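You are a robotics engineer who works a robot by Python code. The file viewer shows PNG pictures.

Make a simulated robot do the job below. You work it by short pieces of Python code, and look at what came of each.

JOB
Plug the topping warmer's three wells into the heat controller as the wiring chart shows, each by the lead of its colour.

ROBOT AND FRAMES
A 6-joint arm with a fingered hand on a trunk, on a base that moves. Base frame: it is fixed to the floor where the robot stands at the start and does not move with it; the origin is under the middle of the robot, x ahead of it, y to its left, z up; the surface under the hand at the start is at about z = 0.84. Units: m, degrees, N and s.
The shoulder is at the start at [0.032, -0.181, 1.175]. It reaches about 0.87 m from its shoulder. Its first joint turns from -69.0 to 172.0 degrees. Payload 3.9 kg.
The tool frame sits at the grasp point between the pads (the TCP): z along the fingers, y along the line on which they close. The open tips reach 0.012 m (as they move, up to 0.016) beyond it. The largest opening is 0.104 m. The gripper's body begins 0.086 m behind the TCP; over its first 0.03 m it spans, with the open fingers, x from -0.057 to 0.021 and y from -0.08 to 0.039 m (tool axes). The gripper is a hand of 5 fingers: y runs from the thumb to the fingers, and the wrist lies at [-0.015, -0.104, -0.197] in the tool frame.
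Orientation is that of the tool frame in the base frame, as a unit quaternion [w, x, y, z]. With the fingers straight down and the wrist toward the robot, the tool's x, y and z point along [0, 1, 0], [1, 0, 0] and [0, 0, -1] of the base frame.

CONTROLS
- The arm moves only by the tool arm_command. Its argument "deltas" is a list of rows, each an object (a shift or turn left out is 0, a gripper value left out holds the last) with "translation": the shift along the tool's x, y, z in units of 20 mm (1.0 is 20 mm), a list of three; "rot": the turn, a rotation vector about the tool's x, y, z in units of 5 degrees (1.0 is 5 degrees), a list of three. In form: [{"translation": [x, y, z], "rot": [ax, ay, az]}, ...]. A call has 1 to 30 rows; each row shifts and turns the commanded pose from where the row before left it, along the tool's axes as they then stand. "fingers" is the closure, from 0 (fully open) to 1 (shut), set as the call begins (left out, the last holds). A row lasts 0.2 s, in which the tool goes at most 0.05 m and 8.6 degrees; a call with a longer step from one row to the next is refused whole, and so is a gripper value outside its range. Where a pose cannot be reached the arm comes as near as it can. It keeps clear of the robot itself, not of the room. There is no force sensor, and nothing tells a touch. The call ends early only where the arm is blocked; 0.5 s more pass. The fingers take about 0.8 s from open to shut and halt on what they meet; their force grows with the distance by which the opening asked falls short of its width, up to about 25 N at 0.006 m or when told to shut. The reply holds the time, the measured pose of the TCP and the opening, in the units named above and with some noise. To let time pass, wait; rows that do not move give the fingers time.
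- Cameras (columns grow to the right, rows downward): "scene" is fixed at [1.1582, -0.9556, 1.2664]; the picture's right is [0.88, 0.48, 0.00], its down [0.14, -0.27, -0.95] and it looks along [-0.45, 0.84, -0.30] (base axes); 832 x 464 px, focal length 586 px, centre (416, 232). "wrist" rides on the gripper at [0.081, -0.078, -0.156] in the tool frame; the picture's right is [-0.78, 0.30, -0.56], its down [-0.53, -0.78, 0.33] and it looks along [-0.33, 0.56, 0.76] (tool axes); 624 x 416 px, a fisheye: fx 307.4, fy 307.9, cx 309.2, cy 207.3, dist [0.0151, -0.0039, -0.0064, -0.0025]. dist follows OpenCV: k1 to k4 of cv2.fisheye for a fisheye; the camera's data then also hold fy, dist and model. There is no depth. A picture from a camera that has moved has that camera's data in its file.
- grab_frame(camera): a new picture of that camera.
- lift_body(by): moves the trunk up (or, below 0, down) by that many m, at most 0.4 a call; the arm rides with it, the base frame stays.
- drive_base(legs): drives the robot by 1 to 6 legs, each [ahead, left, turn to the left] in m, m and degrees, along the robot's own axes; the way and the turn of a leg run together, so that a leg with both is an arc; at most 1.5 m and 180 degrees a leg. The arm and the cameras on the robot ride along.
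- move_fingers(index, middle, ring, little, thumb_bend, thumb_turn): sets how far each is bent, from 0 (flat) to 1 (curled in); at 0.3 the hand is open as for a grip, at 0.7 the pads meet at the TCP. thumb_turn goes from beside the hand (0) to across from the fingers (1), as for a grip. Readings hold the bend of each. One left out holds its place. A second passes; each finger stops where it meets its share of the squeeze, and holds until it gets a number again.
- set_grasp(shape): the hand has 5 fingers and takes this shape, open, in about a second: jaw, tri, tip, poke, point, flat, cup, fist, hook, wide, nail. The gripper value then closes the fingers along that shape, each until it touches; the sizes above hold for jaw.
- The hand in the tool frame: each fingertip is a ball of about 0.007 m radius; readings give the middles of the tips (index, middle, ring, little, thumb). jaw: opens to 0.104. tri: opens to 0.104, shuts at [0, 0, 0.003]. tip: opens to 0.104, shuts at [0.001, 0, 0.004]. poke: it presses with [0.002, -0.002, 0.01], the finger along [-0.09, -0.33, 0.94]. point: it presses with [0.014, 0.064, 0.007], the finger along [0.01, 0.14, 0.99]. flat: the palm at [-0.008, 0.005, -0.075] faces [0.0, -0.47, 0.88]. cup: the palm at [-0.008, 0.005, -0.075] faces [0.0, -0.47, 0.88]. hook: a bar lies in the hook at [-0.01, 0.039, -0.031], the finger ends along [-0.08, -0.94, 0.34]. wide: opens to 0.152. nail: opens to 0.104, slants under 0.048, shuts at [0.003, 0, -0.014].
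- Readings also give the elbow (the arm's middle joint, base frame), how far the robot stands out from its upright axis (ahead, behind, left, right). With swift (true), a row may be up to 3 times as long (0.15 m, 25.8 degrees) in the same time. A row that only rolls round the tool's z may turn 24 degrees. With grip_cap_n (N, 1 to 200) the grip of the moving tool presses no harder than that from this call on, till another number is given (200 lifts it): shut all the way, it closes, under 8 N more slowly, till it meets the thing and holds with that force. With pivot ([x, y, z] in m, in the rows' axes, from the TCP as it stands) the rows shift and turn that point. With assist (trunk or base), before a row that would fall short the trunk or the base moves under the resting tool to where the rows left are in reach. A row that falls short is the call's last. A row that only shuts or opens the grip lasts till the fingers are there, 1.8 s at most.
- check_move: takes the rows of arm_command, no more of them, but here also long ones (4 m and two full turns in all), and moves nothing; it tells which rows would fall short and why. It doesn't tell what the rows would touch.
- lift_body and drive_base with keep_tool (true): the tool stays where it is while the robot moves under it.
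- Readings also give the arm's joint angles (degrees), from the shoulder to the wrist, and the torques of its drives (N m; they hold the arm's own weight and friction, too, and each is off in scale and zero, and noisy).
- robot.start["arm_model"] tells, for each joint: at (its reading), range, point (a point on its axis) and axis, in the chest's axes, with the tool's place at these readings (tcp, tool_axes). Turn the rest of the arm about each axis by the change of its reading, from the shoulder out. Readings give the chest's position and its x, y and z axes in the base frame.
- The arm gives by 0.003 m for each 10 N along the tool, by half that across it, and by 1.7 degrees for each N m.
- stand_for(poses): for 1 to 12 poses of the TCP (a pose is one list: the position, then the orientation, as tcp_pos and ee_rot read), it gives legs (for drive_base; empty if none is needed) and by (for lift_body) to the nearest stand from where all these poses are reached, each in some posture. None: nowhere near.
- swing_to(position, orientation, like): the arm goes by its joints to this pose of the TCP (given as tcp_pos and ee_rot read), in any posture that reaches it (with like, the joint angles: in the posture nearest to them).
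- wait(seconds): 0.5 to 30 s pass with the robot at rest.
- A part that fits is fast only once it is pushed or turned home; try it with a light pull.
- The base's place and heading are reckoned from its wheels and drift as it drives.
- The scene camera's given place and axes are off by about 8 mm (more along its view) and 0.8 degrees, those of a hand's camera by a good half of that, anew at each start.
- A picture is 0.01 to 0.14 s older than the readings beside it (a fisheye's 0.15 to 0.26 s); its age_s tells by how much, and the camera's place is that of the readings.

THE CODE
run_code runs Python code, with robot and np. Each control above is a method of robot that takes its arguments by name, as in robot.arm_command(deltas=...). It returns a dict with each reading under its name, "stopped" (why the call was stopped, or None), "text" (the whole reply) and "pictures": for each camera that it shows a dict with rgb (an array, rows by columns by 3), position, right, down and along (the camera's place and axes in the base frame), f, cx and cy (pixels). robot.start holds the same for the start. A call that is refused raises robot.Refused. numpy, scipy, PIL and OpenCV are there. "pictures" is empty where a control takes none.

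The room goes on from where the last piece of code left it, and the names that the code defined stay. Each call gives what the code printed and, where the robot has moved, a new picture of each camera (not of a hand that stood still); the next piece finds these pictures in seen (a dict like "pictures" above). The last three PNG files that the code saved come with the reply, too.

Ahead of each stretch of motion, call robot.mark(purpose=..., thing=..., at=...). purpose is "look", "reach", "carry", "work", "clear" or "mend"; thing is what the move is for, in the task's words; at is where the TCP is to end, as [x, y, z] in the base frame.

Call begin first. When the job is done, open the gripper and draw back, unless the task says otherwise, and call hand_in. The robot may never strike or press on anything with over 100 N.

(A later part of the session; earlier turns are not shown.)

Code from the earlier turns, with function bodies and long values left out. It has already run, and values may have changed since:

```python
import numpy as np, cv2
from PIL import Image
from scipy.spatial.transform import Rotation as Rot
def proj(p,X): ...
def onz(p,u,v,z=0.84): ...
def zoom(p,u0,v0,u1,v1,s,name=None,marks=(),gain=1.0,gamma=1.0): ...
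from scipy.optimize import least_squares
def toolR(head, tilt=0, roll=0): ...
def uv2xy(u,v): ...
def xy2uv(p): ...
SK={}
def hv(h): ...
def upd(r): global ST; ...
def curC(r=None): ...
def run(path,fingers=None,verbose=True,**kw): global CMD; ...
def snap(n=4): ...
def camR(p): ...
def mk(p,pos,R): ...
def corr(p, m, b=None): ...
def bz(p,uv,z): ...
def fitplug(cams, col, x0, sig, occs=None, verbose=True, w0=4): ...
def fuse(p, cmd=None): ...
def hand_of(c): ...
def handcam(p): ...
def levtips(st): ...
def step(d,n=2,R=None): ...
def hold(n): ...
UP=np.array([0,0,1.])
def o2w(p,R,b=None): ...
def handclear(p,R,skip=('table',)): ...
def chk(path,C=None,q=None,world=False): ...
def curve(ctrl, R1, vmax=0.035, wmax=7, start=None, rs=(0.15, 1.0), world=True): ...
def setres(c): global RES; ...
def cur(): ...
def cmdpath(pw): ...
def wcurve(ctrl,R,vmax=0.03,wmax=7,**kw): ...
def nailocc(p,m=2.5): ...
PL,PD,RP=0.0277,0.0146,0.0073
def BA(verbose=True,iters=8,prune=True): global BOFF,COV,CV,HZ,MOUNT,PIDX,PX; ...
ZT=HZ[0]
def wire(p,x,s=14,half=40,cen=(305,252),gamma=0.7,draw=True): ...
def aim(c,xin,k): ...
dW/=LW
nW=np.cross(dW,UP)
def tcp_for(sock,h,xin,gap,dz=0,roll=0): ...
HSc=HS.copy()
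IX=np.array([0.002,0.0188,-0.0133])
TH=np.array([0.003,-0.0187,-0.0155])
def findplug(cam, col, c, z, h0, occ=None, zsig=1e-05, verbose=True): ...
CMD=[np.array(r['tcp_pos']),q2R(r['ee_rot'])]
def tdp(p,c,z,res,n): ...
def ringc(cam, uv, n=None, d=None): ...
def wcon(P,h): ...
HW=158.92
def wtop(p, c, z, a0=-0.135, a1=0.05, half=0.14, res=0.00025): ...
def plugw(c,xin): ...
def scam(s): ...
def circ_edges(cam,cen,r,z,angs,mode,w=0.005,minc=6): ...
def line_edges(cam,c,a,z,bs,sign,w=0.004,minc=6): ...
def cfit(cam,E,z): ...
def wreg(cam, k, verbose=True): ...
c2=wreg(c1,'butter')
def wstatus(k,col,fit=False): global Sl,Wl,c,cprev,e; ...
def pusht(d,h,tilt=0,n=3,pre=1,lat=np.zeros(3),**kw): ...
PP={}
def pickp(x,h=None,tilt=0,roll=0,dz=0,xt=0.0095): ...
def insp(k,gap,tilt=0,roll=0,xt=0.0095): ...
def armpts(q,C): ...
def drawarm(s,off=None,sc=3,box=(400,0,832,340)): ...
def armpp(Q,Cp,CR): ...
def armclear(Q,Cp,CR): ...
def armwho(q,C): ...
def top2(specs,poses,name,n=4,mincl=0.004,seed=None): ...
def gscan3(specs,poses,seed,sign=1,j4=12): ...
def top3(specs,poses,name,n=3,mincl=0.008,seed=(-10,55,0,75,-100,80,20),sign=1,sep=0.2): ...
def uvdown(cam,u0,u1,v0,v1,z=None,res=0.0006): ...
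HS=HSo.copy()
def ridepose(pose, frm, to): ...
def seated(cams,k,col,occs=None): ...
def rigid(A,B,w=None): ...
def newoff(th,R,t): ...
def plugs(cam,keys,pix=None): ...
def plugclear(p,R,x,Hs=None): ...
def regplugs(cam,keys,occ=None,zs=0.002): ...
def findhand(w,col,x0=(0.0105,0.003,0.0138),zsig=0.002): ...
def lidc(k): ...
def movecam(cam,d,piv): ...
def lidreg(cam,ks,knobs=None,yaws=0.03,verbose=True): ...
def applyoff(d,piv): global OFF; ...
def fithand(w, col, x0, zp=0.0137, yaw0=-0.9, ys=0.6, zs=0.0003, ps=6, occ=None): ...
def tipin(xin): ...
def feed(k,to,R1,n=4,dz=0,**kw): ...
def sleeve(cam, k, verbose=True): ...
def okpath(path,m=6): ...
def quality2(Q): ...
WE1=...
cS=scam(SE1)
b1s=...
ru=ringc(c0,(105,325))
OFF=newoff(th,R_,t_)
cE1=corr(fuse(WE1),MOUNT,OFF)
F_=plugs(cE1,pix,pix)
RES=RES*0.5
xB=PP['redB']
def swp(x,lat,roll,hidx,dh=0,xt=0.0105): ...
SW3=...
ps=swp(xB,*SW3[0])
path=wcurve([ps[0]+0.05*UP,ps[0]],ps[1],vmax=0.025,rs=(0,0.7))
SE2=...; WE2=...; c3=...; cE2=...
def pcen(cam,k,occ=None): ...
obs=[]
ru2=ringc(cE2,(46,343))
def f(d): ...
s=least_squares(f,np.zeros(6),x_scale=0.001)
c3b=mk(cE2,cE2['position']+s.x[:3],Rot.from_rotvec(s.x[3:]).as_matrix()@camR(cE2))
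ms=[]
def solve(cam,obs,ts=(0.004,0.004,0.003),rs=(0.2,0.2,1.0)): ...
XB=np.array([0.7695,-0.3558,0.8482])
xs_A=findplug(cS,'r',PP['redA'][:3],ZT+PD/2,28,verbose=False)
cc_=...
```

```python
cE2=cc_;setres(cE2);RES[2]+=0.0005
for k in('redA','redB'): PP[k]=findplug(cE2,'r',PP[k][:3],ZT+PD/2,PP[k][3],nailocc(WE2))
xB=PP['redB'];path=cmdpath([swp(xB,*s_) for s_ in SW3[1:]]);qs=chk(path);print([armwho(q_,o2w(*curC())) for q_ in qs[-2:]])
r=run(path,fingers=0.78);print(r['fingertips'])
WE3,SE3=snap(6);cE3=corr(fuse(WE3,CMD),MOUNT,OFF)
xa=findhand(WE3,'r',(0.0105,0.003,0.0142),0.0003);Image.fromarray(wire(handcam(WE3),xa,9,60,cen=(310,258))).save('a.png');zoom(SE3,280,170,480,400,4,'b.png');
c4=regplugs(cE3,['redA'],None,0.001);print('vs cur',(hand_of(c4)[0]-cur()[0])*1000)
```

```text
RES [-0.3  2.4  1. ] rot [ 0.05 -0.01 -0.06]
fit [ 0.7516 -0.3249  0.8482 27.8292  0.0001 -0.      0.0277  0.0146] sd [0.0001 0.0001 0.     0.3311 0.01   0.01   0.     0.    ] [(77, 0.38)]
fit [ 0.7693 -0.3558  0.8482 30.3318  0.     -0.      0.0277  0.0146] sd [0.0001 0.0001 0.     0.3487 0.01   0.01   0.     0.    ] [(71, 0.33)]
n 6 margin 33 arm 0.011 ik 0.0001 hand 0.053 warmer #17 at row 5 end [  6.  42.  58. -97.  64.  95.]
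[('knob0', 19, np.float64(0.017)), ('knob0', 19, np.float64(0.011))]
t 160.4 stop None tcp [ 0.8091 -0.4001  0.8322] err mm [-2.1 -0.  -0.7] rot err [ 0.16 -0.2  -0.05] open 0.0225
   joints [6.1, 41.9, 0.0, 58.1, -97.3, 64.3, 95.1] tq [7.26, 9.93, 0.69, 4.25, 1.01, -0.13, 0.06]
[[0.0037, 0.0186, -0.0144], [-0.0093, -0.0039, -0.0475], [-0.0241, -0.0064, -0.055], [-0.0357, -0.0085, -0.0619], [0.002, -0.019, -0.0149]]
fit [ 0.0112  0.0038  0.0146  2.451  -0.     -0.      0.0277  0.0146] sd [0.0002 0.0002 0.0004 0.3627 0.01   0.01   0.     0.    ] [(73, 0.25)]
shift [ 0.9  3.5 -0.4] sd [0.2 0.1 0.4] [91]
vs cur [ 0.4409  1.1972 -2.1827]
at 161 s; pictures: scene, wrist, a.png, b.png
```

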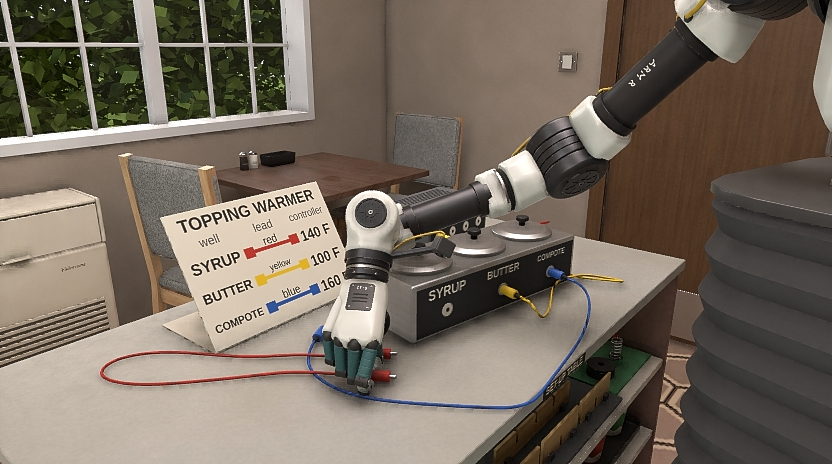

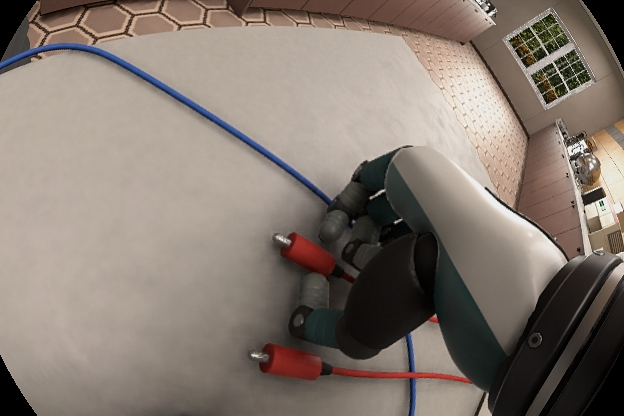

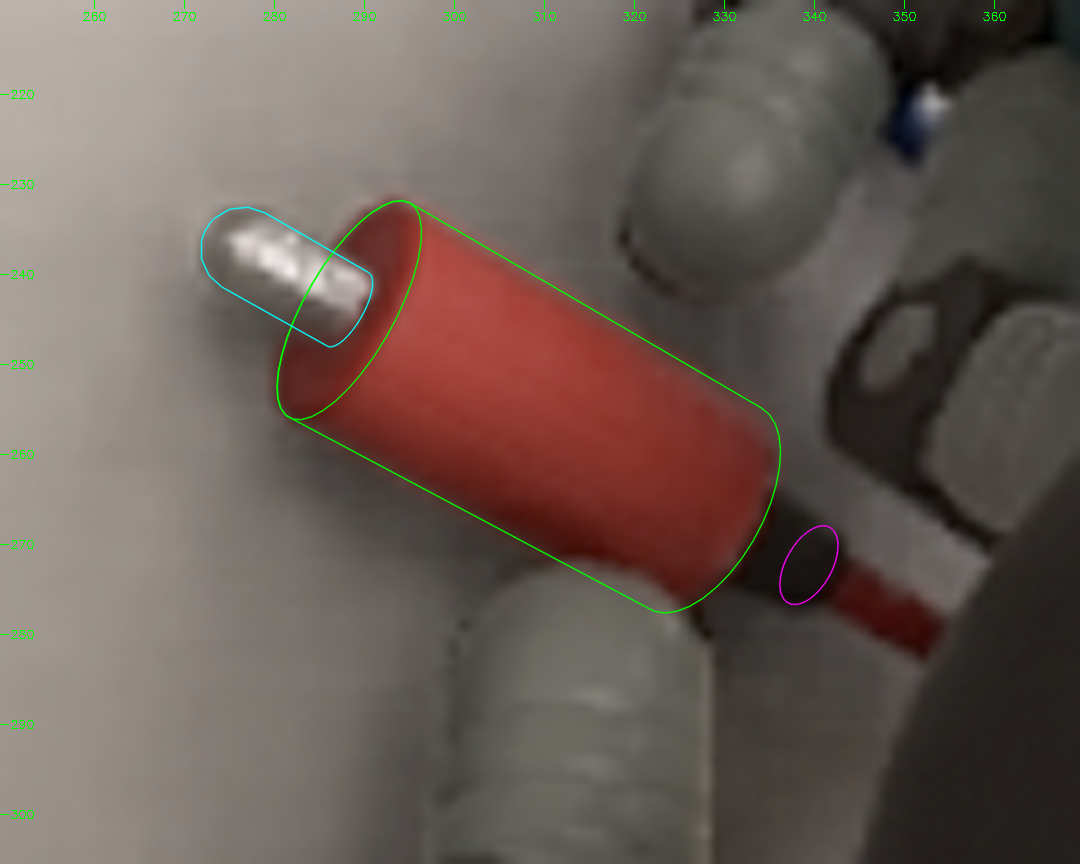

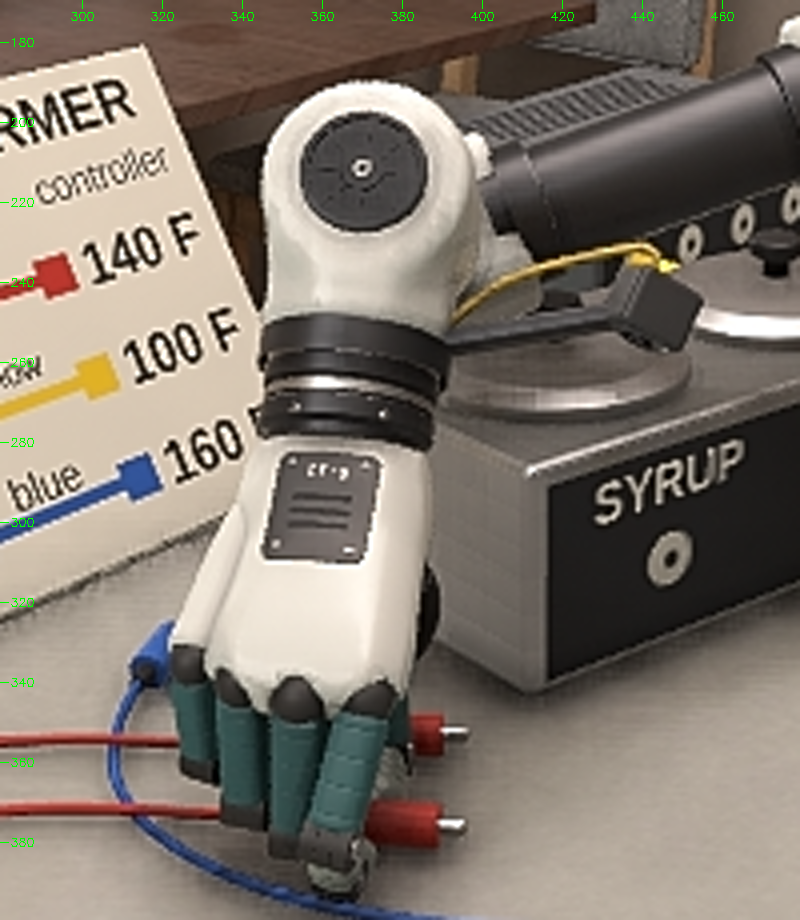

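```python
robot.mark(purpose='reach',thing='pinch the red plug',at=cur()[0].round(3).tolist())
r=run(step(hv(20)*0.0006,1),fingers=1,grip_cap_n=5);print(r['fingertips'],r['opening'])
WE4,SE4=snap(4);xa=findhand(WE4,'r',(0.0105,0.001,0.0146),0.0003);Image.fromarray(wire(handcam(WE4),xa,9,60,cen=(310,258))).save('a.png')
XH=xa.copy();XT=xa.copy();HS[:11]=HSc[:11];RES=np.array([0,0.001,0]);ROLL=29
pA,RA_=tcp_for(SK['syrup'],HW,XH,0.012,0.001,ROLL)
p0,R0=cur();pre=[(p0+UP*z,R0) for z in(0.003,0.010)]
W3=lambda u,v,z:np.r_[uv2xy(u,v)[:2],z]
pw=curve([p0+0.09*UP,W3(0.52,-0.19,0.95),W3(0.58,-0.09,0.92),pA-0.045*hv(HW),pA],RA_,vmax=0.025,wmax=7.5,start=pre[-1],rs=(0.08,0.85))
path=cmdpath(pre+pw);print(okpath(path));print([np.r_[xy2uv(p),p[2]].round(2).tolist() for p,_ in pw[::2]])
```

```text
t 161.2 stop None tcp [ 0.8115 -0.4015  0.8331] err mm [-0.3 -1.6  0.2] rot err [ 0.02 -0.11 -0.05] open 0.0127
   joints [6.1, 41.8, 0.0, 58.3, -97.1, 64.2, 95.1] tq [6.25, 10.89, 0.0, 2.31, 0.08, 0.22, 0.04]
[[0.0046, 0.012, -0.0129], [-0.0093, -0.0039, -0.0475], [-0.0241, -0.0064, -0.055], [-0.0357, -0.0085, -0.0619], [0.0025, -0.0149, -0.0145]] 0.0127
fit [ 0.0116 -0.0006  0.0148 -0.5356  0.0001 -0.      0.0277  0.0146] sd [0.0002 0.0002 0.0003 0.3621 0.01   0.01   0.     0.    ] [(74, 0.38)]
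n 27 margin 22 arm 0.013 ik 0.0000 hand 0.026 warmer #10 at row 26 end [ -29.   68.  103. -118.   75.    4.]
quality [44, 45, 45, 46, 46, 44, 43, 42, 40, 37, 35, 33, 30, 28, 26, 25, 23, 23, 22, 22, 23, 25, 27, 31, 30, 30, 29] | every row is in reach
True
[[0.42, -0.22, 0.85], [0.43, -0.22, 0.89], [0.46, -0.2, 0.91], [0.48, -0.19, 0.92], [0.49, -0.17, 0.92], [0.5, -0.16, 0.92], [0.51, -0.15, 0.92], [0.52, -0.13, 0.92], [0.52, -0.12, 0.91], [0.52, -0.1, 0.9], [0.51, -0.09, 0.89], [0.48, -0.07, 0.87], [0.46, -0.06, 0.87]]
at 161 s; pictures: scene, wrist, a.png
```

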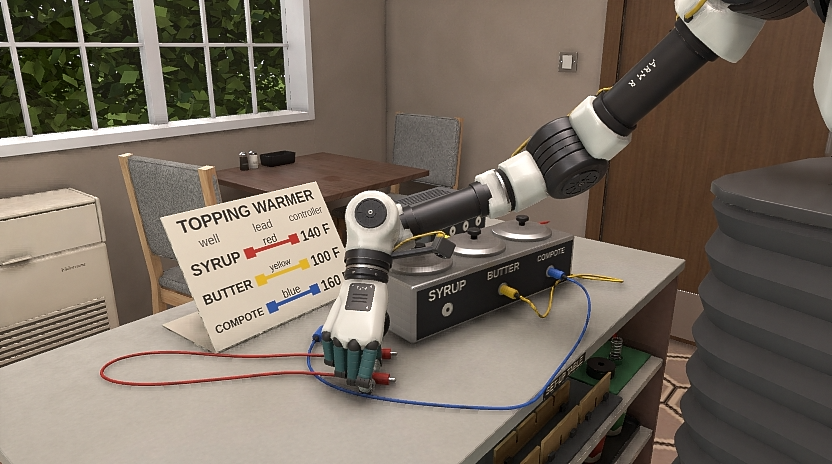

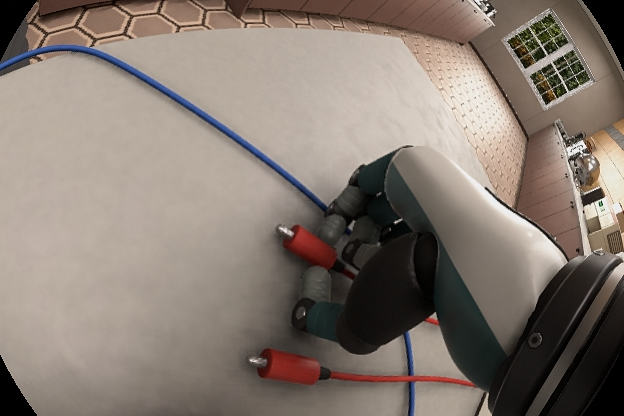

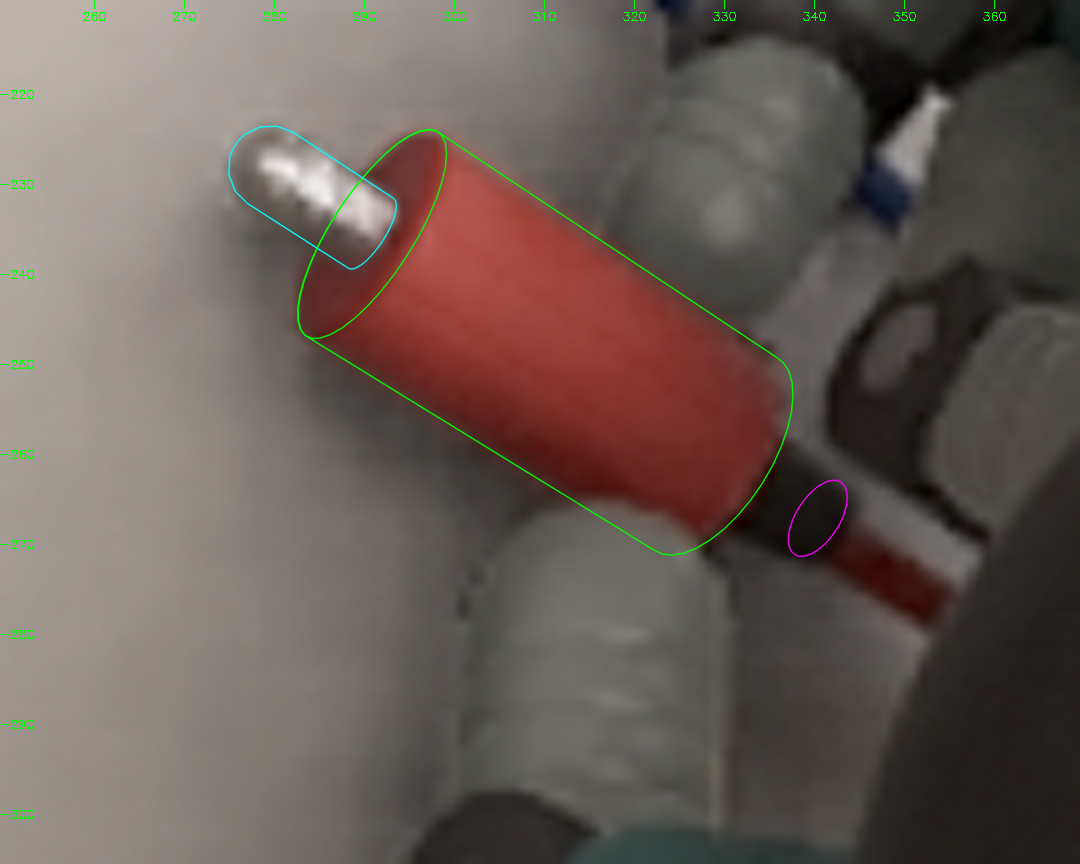

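```python
r=run(hold(1),fingers=1,grip_cap_n=5);print(r['fingertips'],r['opening'],r['bend'])
WE4,SE4=snap(4);xa=findhand(WE4,'r',(0.0105,0.001,0.0146),0.0003);Image.fromarray(wire(handcam(WE4),xa,9,60,cen=(310,258))).save('a.png')
```

```text
t 161.9 stop None tcp [ 0.8111 -0.4017  0.8328] err mm [-0.7 -1.8 -0.1] rot err [ 0.02 -0.11 -0.05] open 0.0117
   joints [6.1, 41.8, 0.0, 58.2, -97.1, 64.1, 95.0] tq [6.16, 11.45, 0.51, 2.59, 0.42, 0.32, 0.02]
[[0.0037, 0.0123, -0.0142], [-0.0088, -0.0039, -0.0523], [-0.025, -0.0075, -0.061], [-0.0366, -0.0086, -0.0654], [0.0022, -0.0143, -0.0165]] 0.0117 [0.74, 0.97, 0.99, 1.0, 0.5, 1.0]
fit [ 0.0112 -0.0001  0.0148  1.3409  0.     -0.      0.0277  0.0146] sd [0.0002 0.0002 0.0003 0.4001 0.01   0.01   0.     0.    ] [(69, 0.36)]
at 162 s; pictures: scene, wrist, a.png
```

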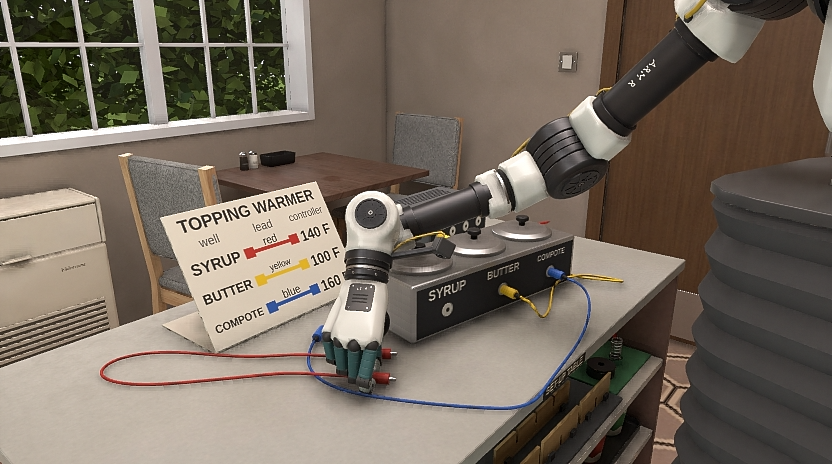

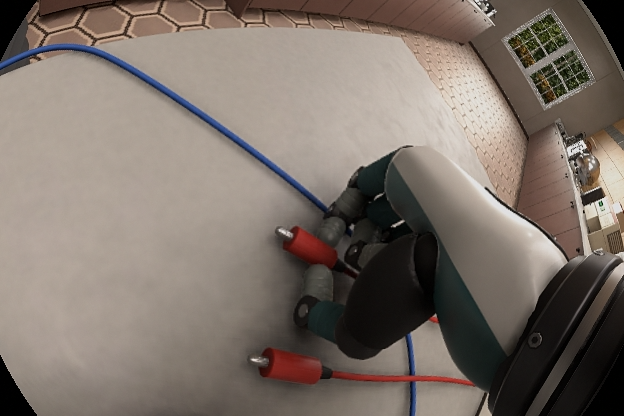

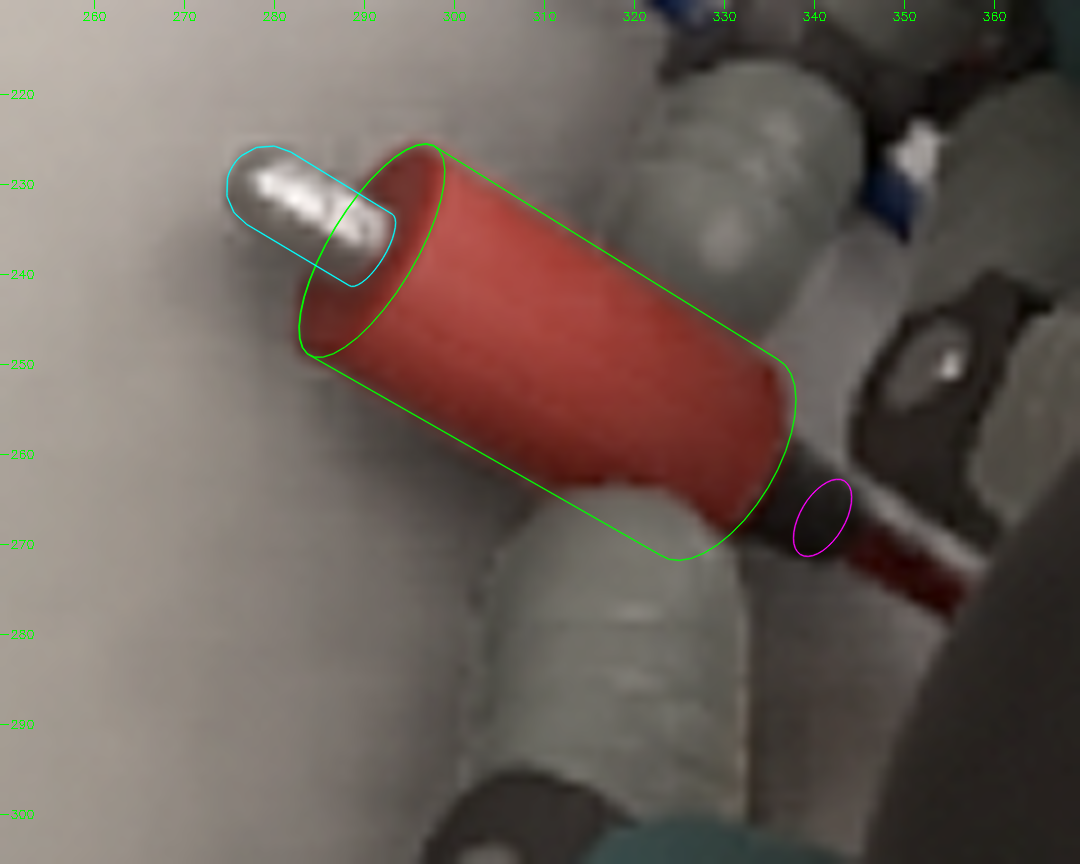

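```python
XH=xa.copy();XH[1]=0.0008;XH[2]=0.0142;XH[3]=-0.5;XT=xa.copy()
pA,RA_=tcp_for(SK['syrup'],HW,XH,0.012,0.0,ROLL)
robot.mark(purpose='carry',thing='red lead to the SYRUP socket',at=tcp_for(SK['syrup'],HW,XH,-0.011,0,ROLL)[0].round(3).tolist())
p0,R0=cur();pre=[(p0+UP*z,R0) for z in(0.001,0.004,0.011)]
pw=curve([p0+0.09*UP,W3(0.52,-0.19,0.95),W3(0.58,-0.09,0.92),pA-0.045*hv(HW),pA],RA_,vmax=0.025,wmax=7.5,start=pre[-1],rs=(0.08,0.85))
path=cmdpath(pre+pw)
if okpath(path):
    r=run(path,fingers=1,grip_cap_n=5);print(levtips(ST)[[0,4]])
    c=cE3;wstatus('syrup','r');xa=fithand(Wl,'r',XH,0.0142,0.5,1.0,0.0005);aim(c,xa,'syrup')
    Image.fromarray(wire(handcam(Wl),xa,9,60,cen=(310,258))).save('a.png')
    u=proj(CV['S'],SK['syrup']+0.025*nW);Image.fromarray(np.hstack([wire(scam(Sl),plugw(c,xa)-np.r_[0.002*nW,0,0,0],16,25,cen=u,gamma=0.7),wire(scam(Sl),plugw(c,xa),16,25,cen=u,gamma=0.7,draw=False)])).save('b.png')
```

```text
n 28 margin 22 arm 0.011 ik 0.0000 hand 0.025 warmer #10 at row 27 end [ -29.   68.  103. -118.   74.    4.]
quality [44, 44, 45, 45, 46, 46, 44, 43, 42, 40, 37, 35, 32, 30, 28, 26, 25, 23, 23, 22, 22, 23, 25, 27, 31, 30, 30, 29] | every row is in reach
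t 168.7 stop None tcp [ 0.8743 -0.2442  0.8661] err mm [ 2.3 -0.6 -2.1] rot err [-0.16  0.32 -0.28] open 0.0107
   joints [-29.2, 67.8, 0.0, 103.3, -118.1, 74.3, 5.1] tq [3.51, 10.76, 0.64, 1.82, 0.71, 0.29, 0.05]
[[ 0.0037 -0.0123  0.0142]
 [ 0.0021  0.0138  0.0153]]
wreg n -1.5 d -0.2 z -0.2 48 61 0.056128501551119994
lag 0.5 d [-0.7 -0.5 -1.5]
tip: in -11.6 left 0.5 up -1.4 mm; yaw -0.3 pitch 0.2
inhand [0.0112 0.0001 0.0143 0.525  0.9714] rms 0.30
tip: in -11.6 left 0.1 up -1.1 mm; yaw 0.2 pitch 1.5
at 169 s; pictures: scene, wrist, a.png, b.png
```

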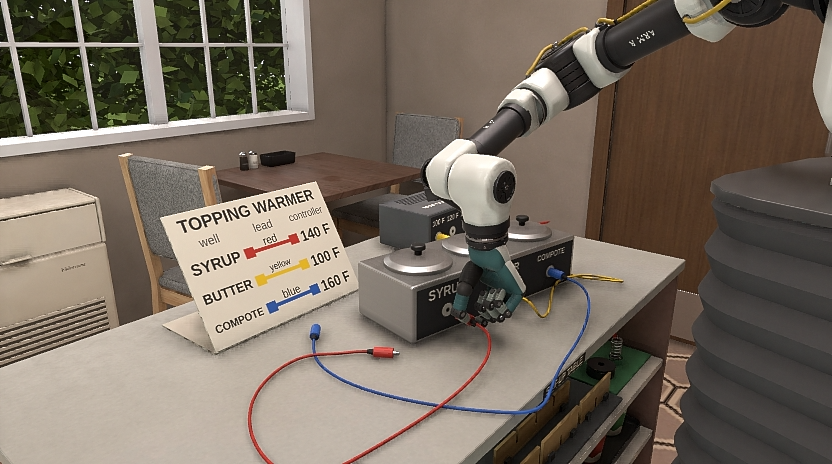

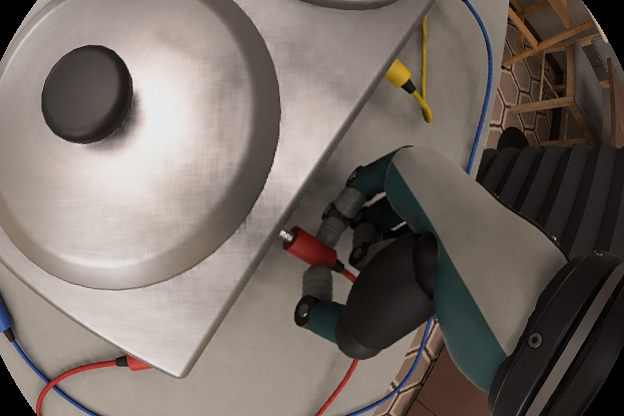

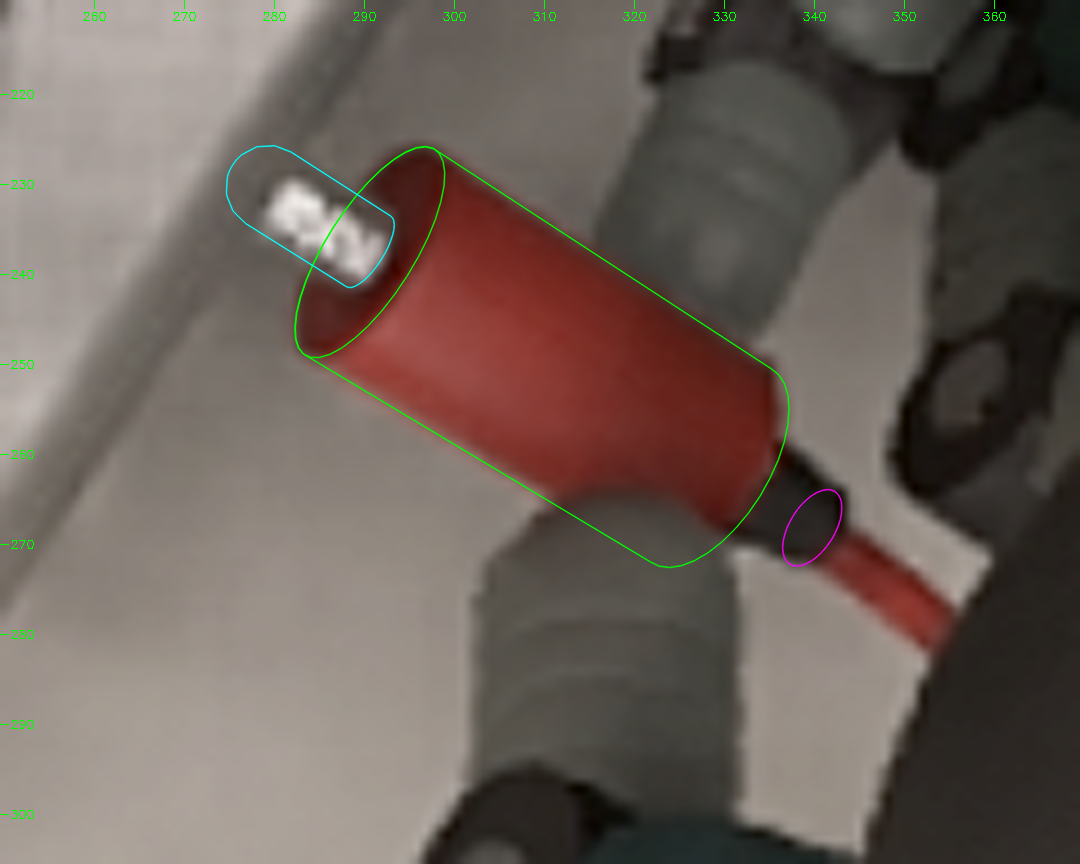

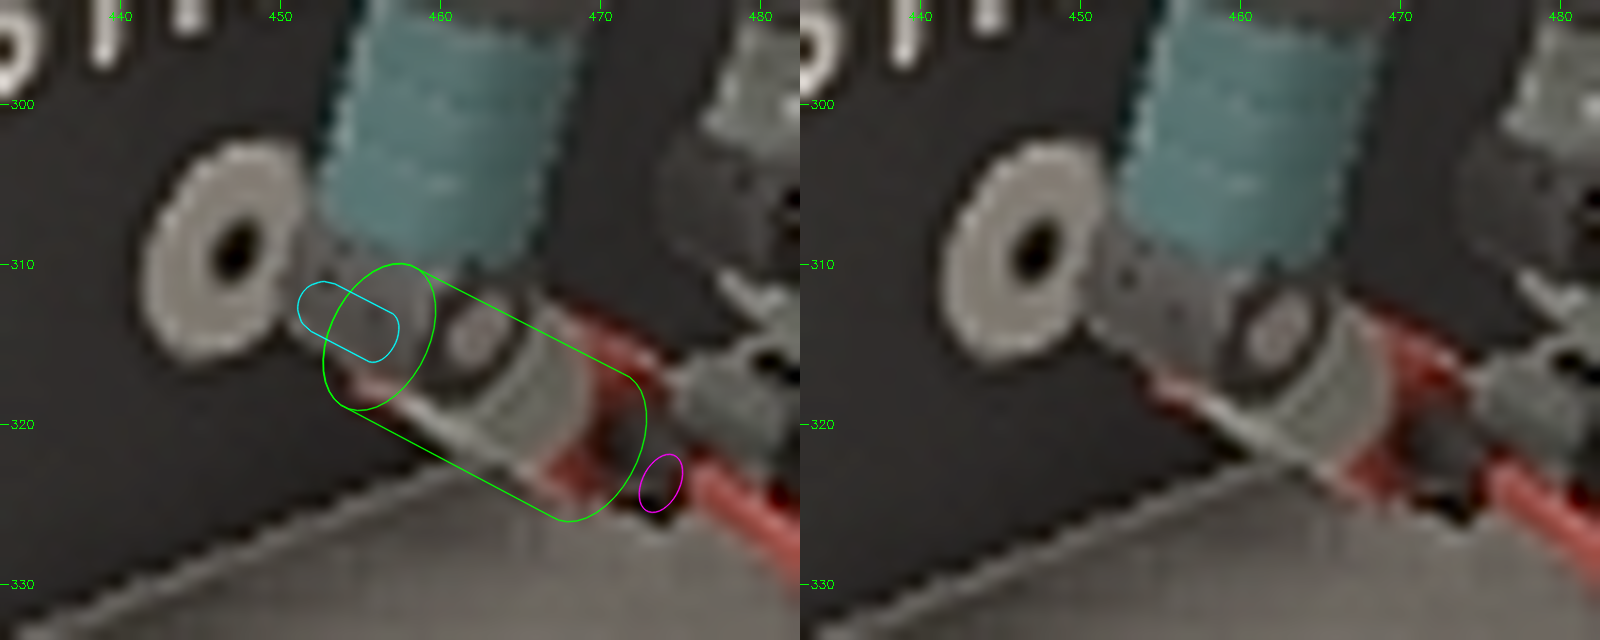

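```python
def edgeyaw(cam,k,bs):
    LB=line_edges(cam,SK[k],-0.0023,0.934,bs,1,0.002,4);P=bz(cam,LB,0.934)-SK[k];a=P@dW;b=P@nW
    s=least_squares(lambda x:(x[0]*a+x[1]-b)/0.0001,[0,-0.0023],loss='cauchy');print('edge slope %.2f deg offset %.1f mm n %d'%(np.degrees(s.x[0]),1000*s.x[1],len(a)),np.median(np.abs(s.fun))*0.1);return s.x
edgeyaw(c2,'butter',np.arange(-0.09,0.13,0.003));edgeyaw(c,'syrup',np.arange(-0.06,0.14,0.003))
Image.fromarray(wtop(c,SK['syrup'],0.937,a1=0.04,half=0.1,res=0.0002)).save('a.png')
for zp in(0.0155,):
    xb_=fithand(Wl,'r',XH,zp,0.5,1.0,0.0001);aim(c,xb_,'syrup')
Image.fromarray(wire(scam(Sl),plugw(c,xb_),22,22,cen=u+[3,0],gamma=0.7)).save('b.png')
```

```text
edge slope -0.22 deg offset -2.2 mm n 65 0.02824248449761904
edge slope 0.84 deg offset -2.2 mm n 48 0.030540949478412252
inhand [0.0119 0.0009 0.0156 0.4341 0.9746] rms 0.38
tip: in -10.9 left 0.1 up 0.5 mm; yaw 0.1 pitch 1.5
at 169 s; pictures: a.png, b.png
```

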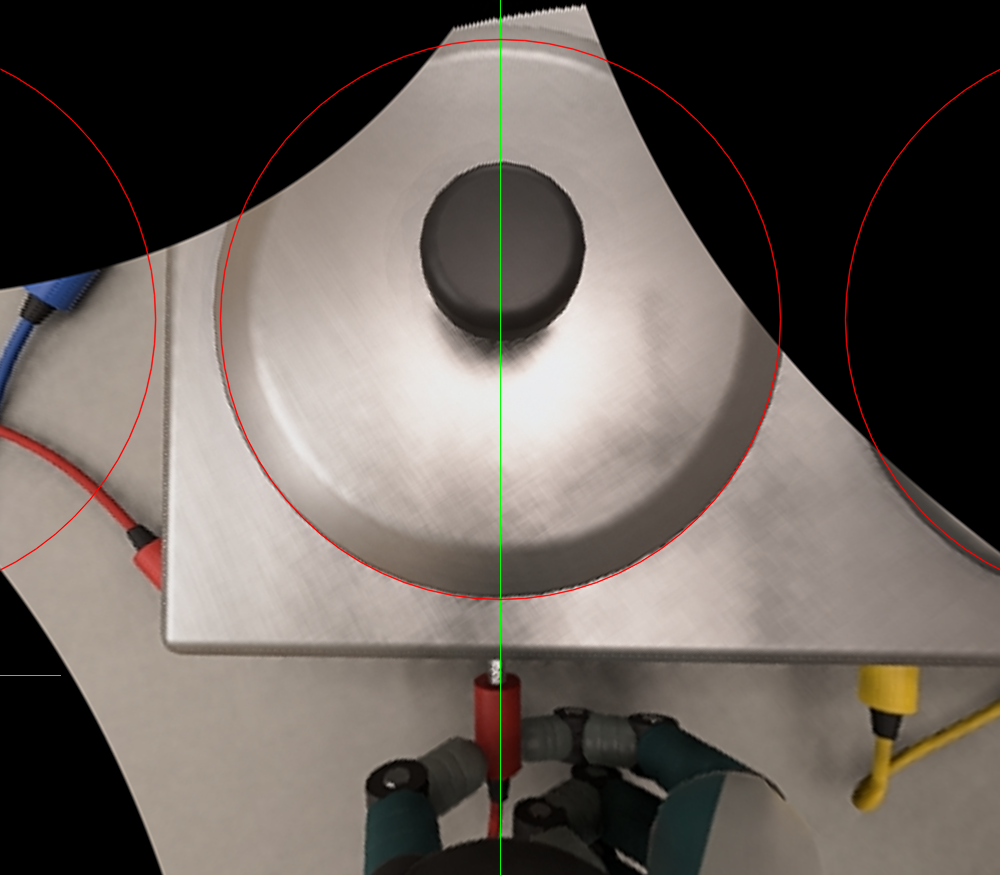

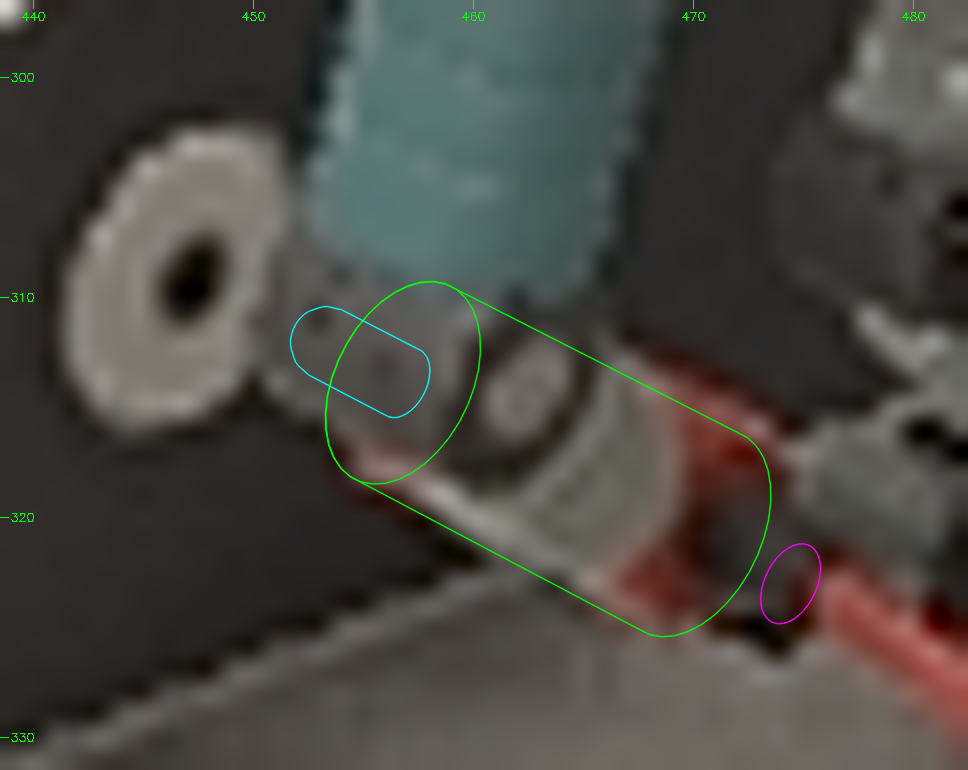

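```python
applyoff(np.array([0,0,0,np.radians(0.95)]),lidc('syrup'))
c=wreg(corr(fuse(Wl,CMD),MOUNT,OFF),'syrup');edgeyaw(c,'syrup',np.arange(-0.06,0.14,0.003));setres(c)
XH=fithand(Wl,'r',XH,0.0150,0.5,1.0,0.0001);aim(c,XH,'syrup')
Image.fromarray(wire(scam(Sl),plugw(c,XH)-np.r_[0.001*nW,0,0,0],22,22,cen=u+[3,0],gamma=0.7)).save('c.png')
R1=Rot.from_euler('z',-1,degrees=True).as_matrix()@cur()[1]
robot.mark(purpose='work',thing='push the red plug into the SYRUP socket',at=tcp_for(SK['syrup'],HW,XH,-0.011,0,ROLL)[0].round(3).tolist())
TQ0=np.array(ST['joint torques'])
r=feed('syrup',0.0055,R1,n=4,dz=-0.0002,fingers=1,grip_cap_n=8)
wstatus('syrup','r');print(np.array(ST['joint torques'])-TQ0)
```

```text
wreg n -1.6 d -0.3 z -0.2 48 61 0.06994287072436318
edge slope -0.09 deg offset -2.2 mm n 58 0.026271548854448237
RES [-0.7  0.5 -1.5] rot [-0.14  0.26 -0.26]
inhand [0.0117 0.0006 0.0151 0.4779 0.9622] rms 0.34
tip: in -11.1 left -1.3 up -0.1 mm; yaw 1.1 pitch 1.5
t 170.1 stop None tcp [ 0.8564 -0.2415  0.8664] err mm [ 0.7 -1.4 -1.8] rot err [-0.2   0.07  0.2 ] open 0.009
   joints [-29.3, 69.4, 0.0, 100.4, -115.6, 72.6, 3.0] tq [4.4, 12.5, 0.62, 0.8, -0.04, 0.12, 0.04]
wreg n 0.8 d -1.2 z 0.4 48 82 0.07253187430948833
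lag -2.4 d [ 1.7 -2.4  1. ]
tip: in 3.1 left 1.7 up 0.8 mm; yaw 0.5 pitch 1.3
[ 0.89  1.74 -0.02 -1.02 -0.75 -0.17 -0.01]
at 170 s; pictures: scene, wrist, c.png, a.png, b.png
```

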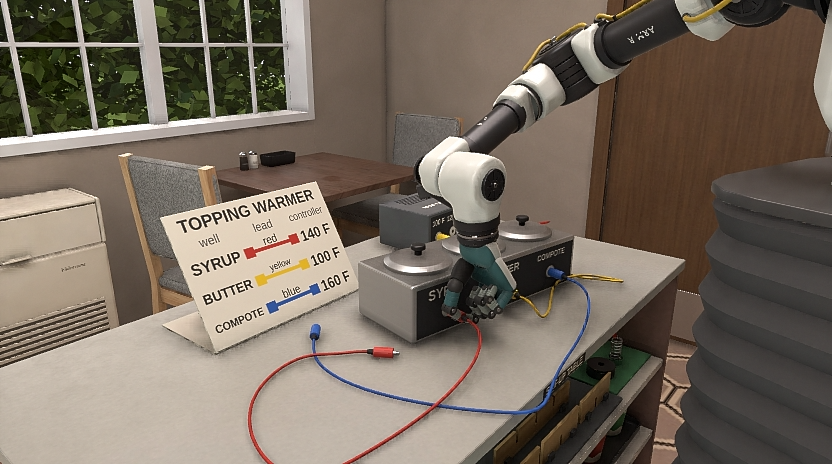

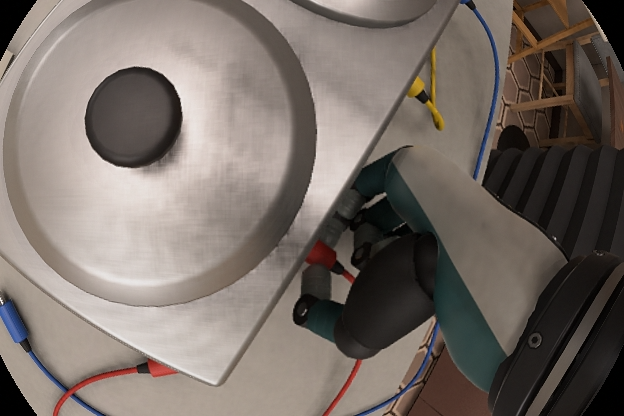

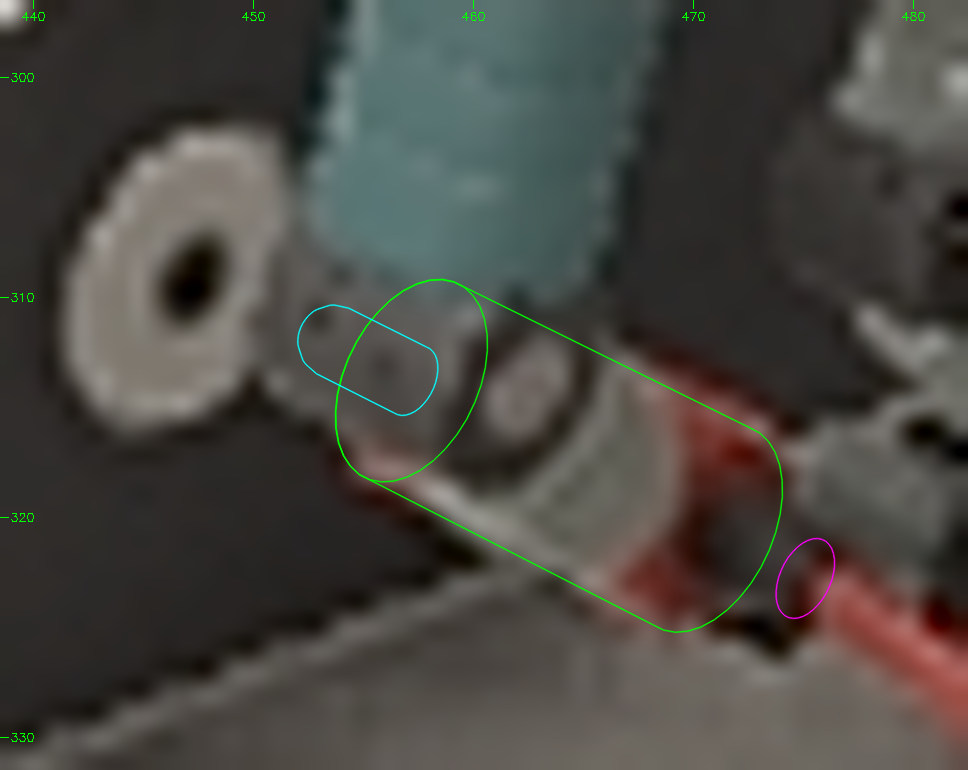

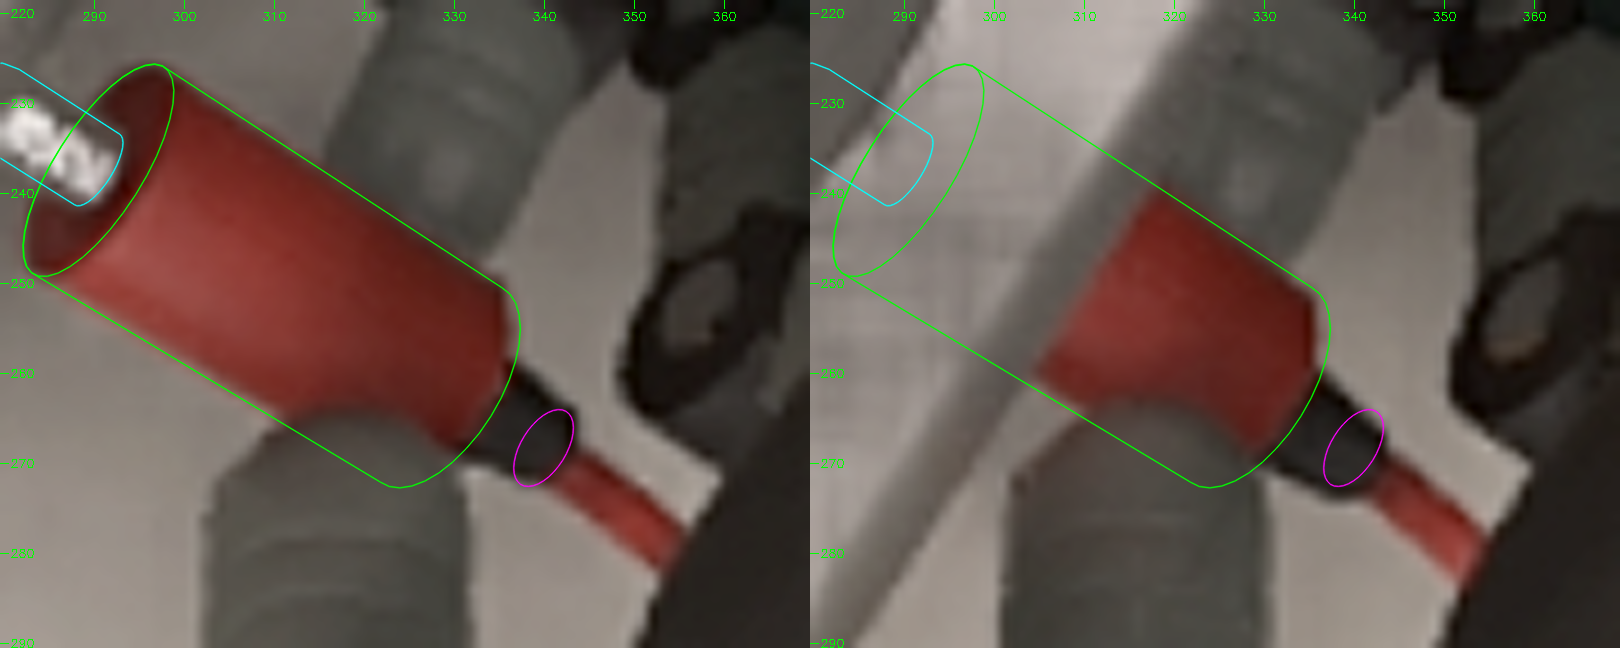

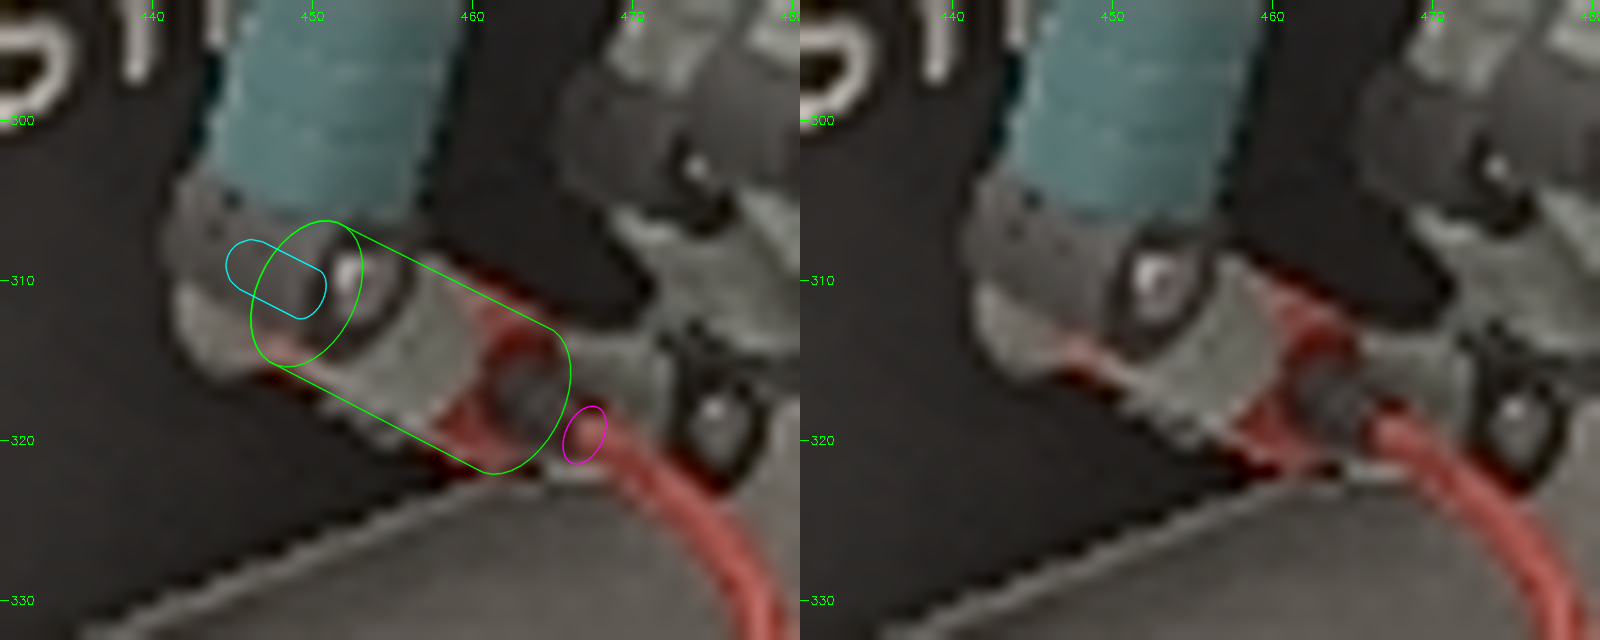

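```python
def yawfix(cam,k):
    bs={'syrup':np.arange(-0.06,0.14,0.003),'butter':np.arange(-0.09,0.13,0.003),'compote':np.arange(-0.09,0.06,0.003)}[k]
    x=edgeyaw(cam,k,bs);return movecam(cam,np.array([0,0,0,x[0]+np.radians(0.15)]),lidc(k))
c=yawfix(c,'syrup');e=aim(c,XH,'syrup');l=np.cross(UP,hv(HW))
r=pusht(0.007,HW,1,n=3,lat=-0.7*(e@l)*l-0.0003*UP,fingers=1,grip_cap_n=15)
wstatus('syrup','r');c=yawfix(c,'syrup');e=aim(c,XH,'syrup');print(np.array(ST['joint torques'])-TQ0);sleeve(c,'syrup')
```

```text
edge slope -0.11 deg offset -2.7 mm n 53 0.03025349961930518
tip: in 3.1 left 1.6 up 0.8 mm; yaw 0.6 pitch 1.3
t 171.2 stop None tcp [ 0.8533 -0.2389  0.8673] err mm [ 4.2 -2.1 -0.5] rot err [-0.28 -0.12  0.03] open 0.0089
   joints [-29.9, 70.0, 0.0, 100.2, -115.7, 71.9, 3.7] tq [4.43, 15.29, 0.41, -1.65, -1.04, 0.09, 0.35]
wreg n 1.6 d -1.4 z -0.7 48 75 0.147276503218243
lag -5.4 d [ 4.5 -3.2 -0.2]
tip: in 7.1 left -0.0 up -0.3 mm; yaw -0.1 pitch 2.0
edge slope -0.10 deg offset -2.9 mm n 51 0.02808023036075932
tip: in 7.1 left -0.1 up -0.3 mm; yaw -0.0 pitch 2.0
[ 0.92  4.53 -0.23 -3.47 -1.75 -0.2   0.3 ]
syrup sleeve end 42.1 mm lat 1.1 (contrast 108)
at 171 s; pictures: scene, wrist, a.png, b.png
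```

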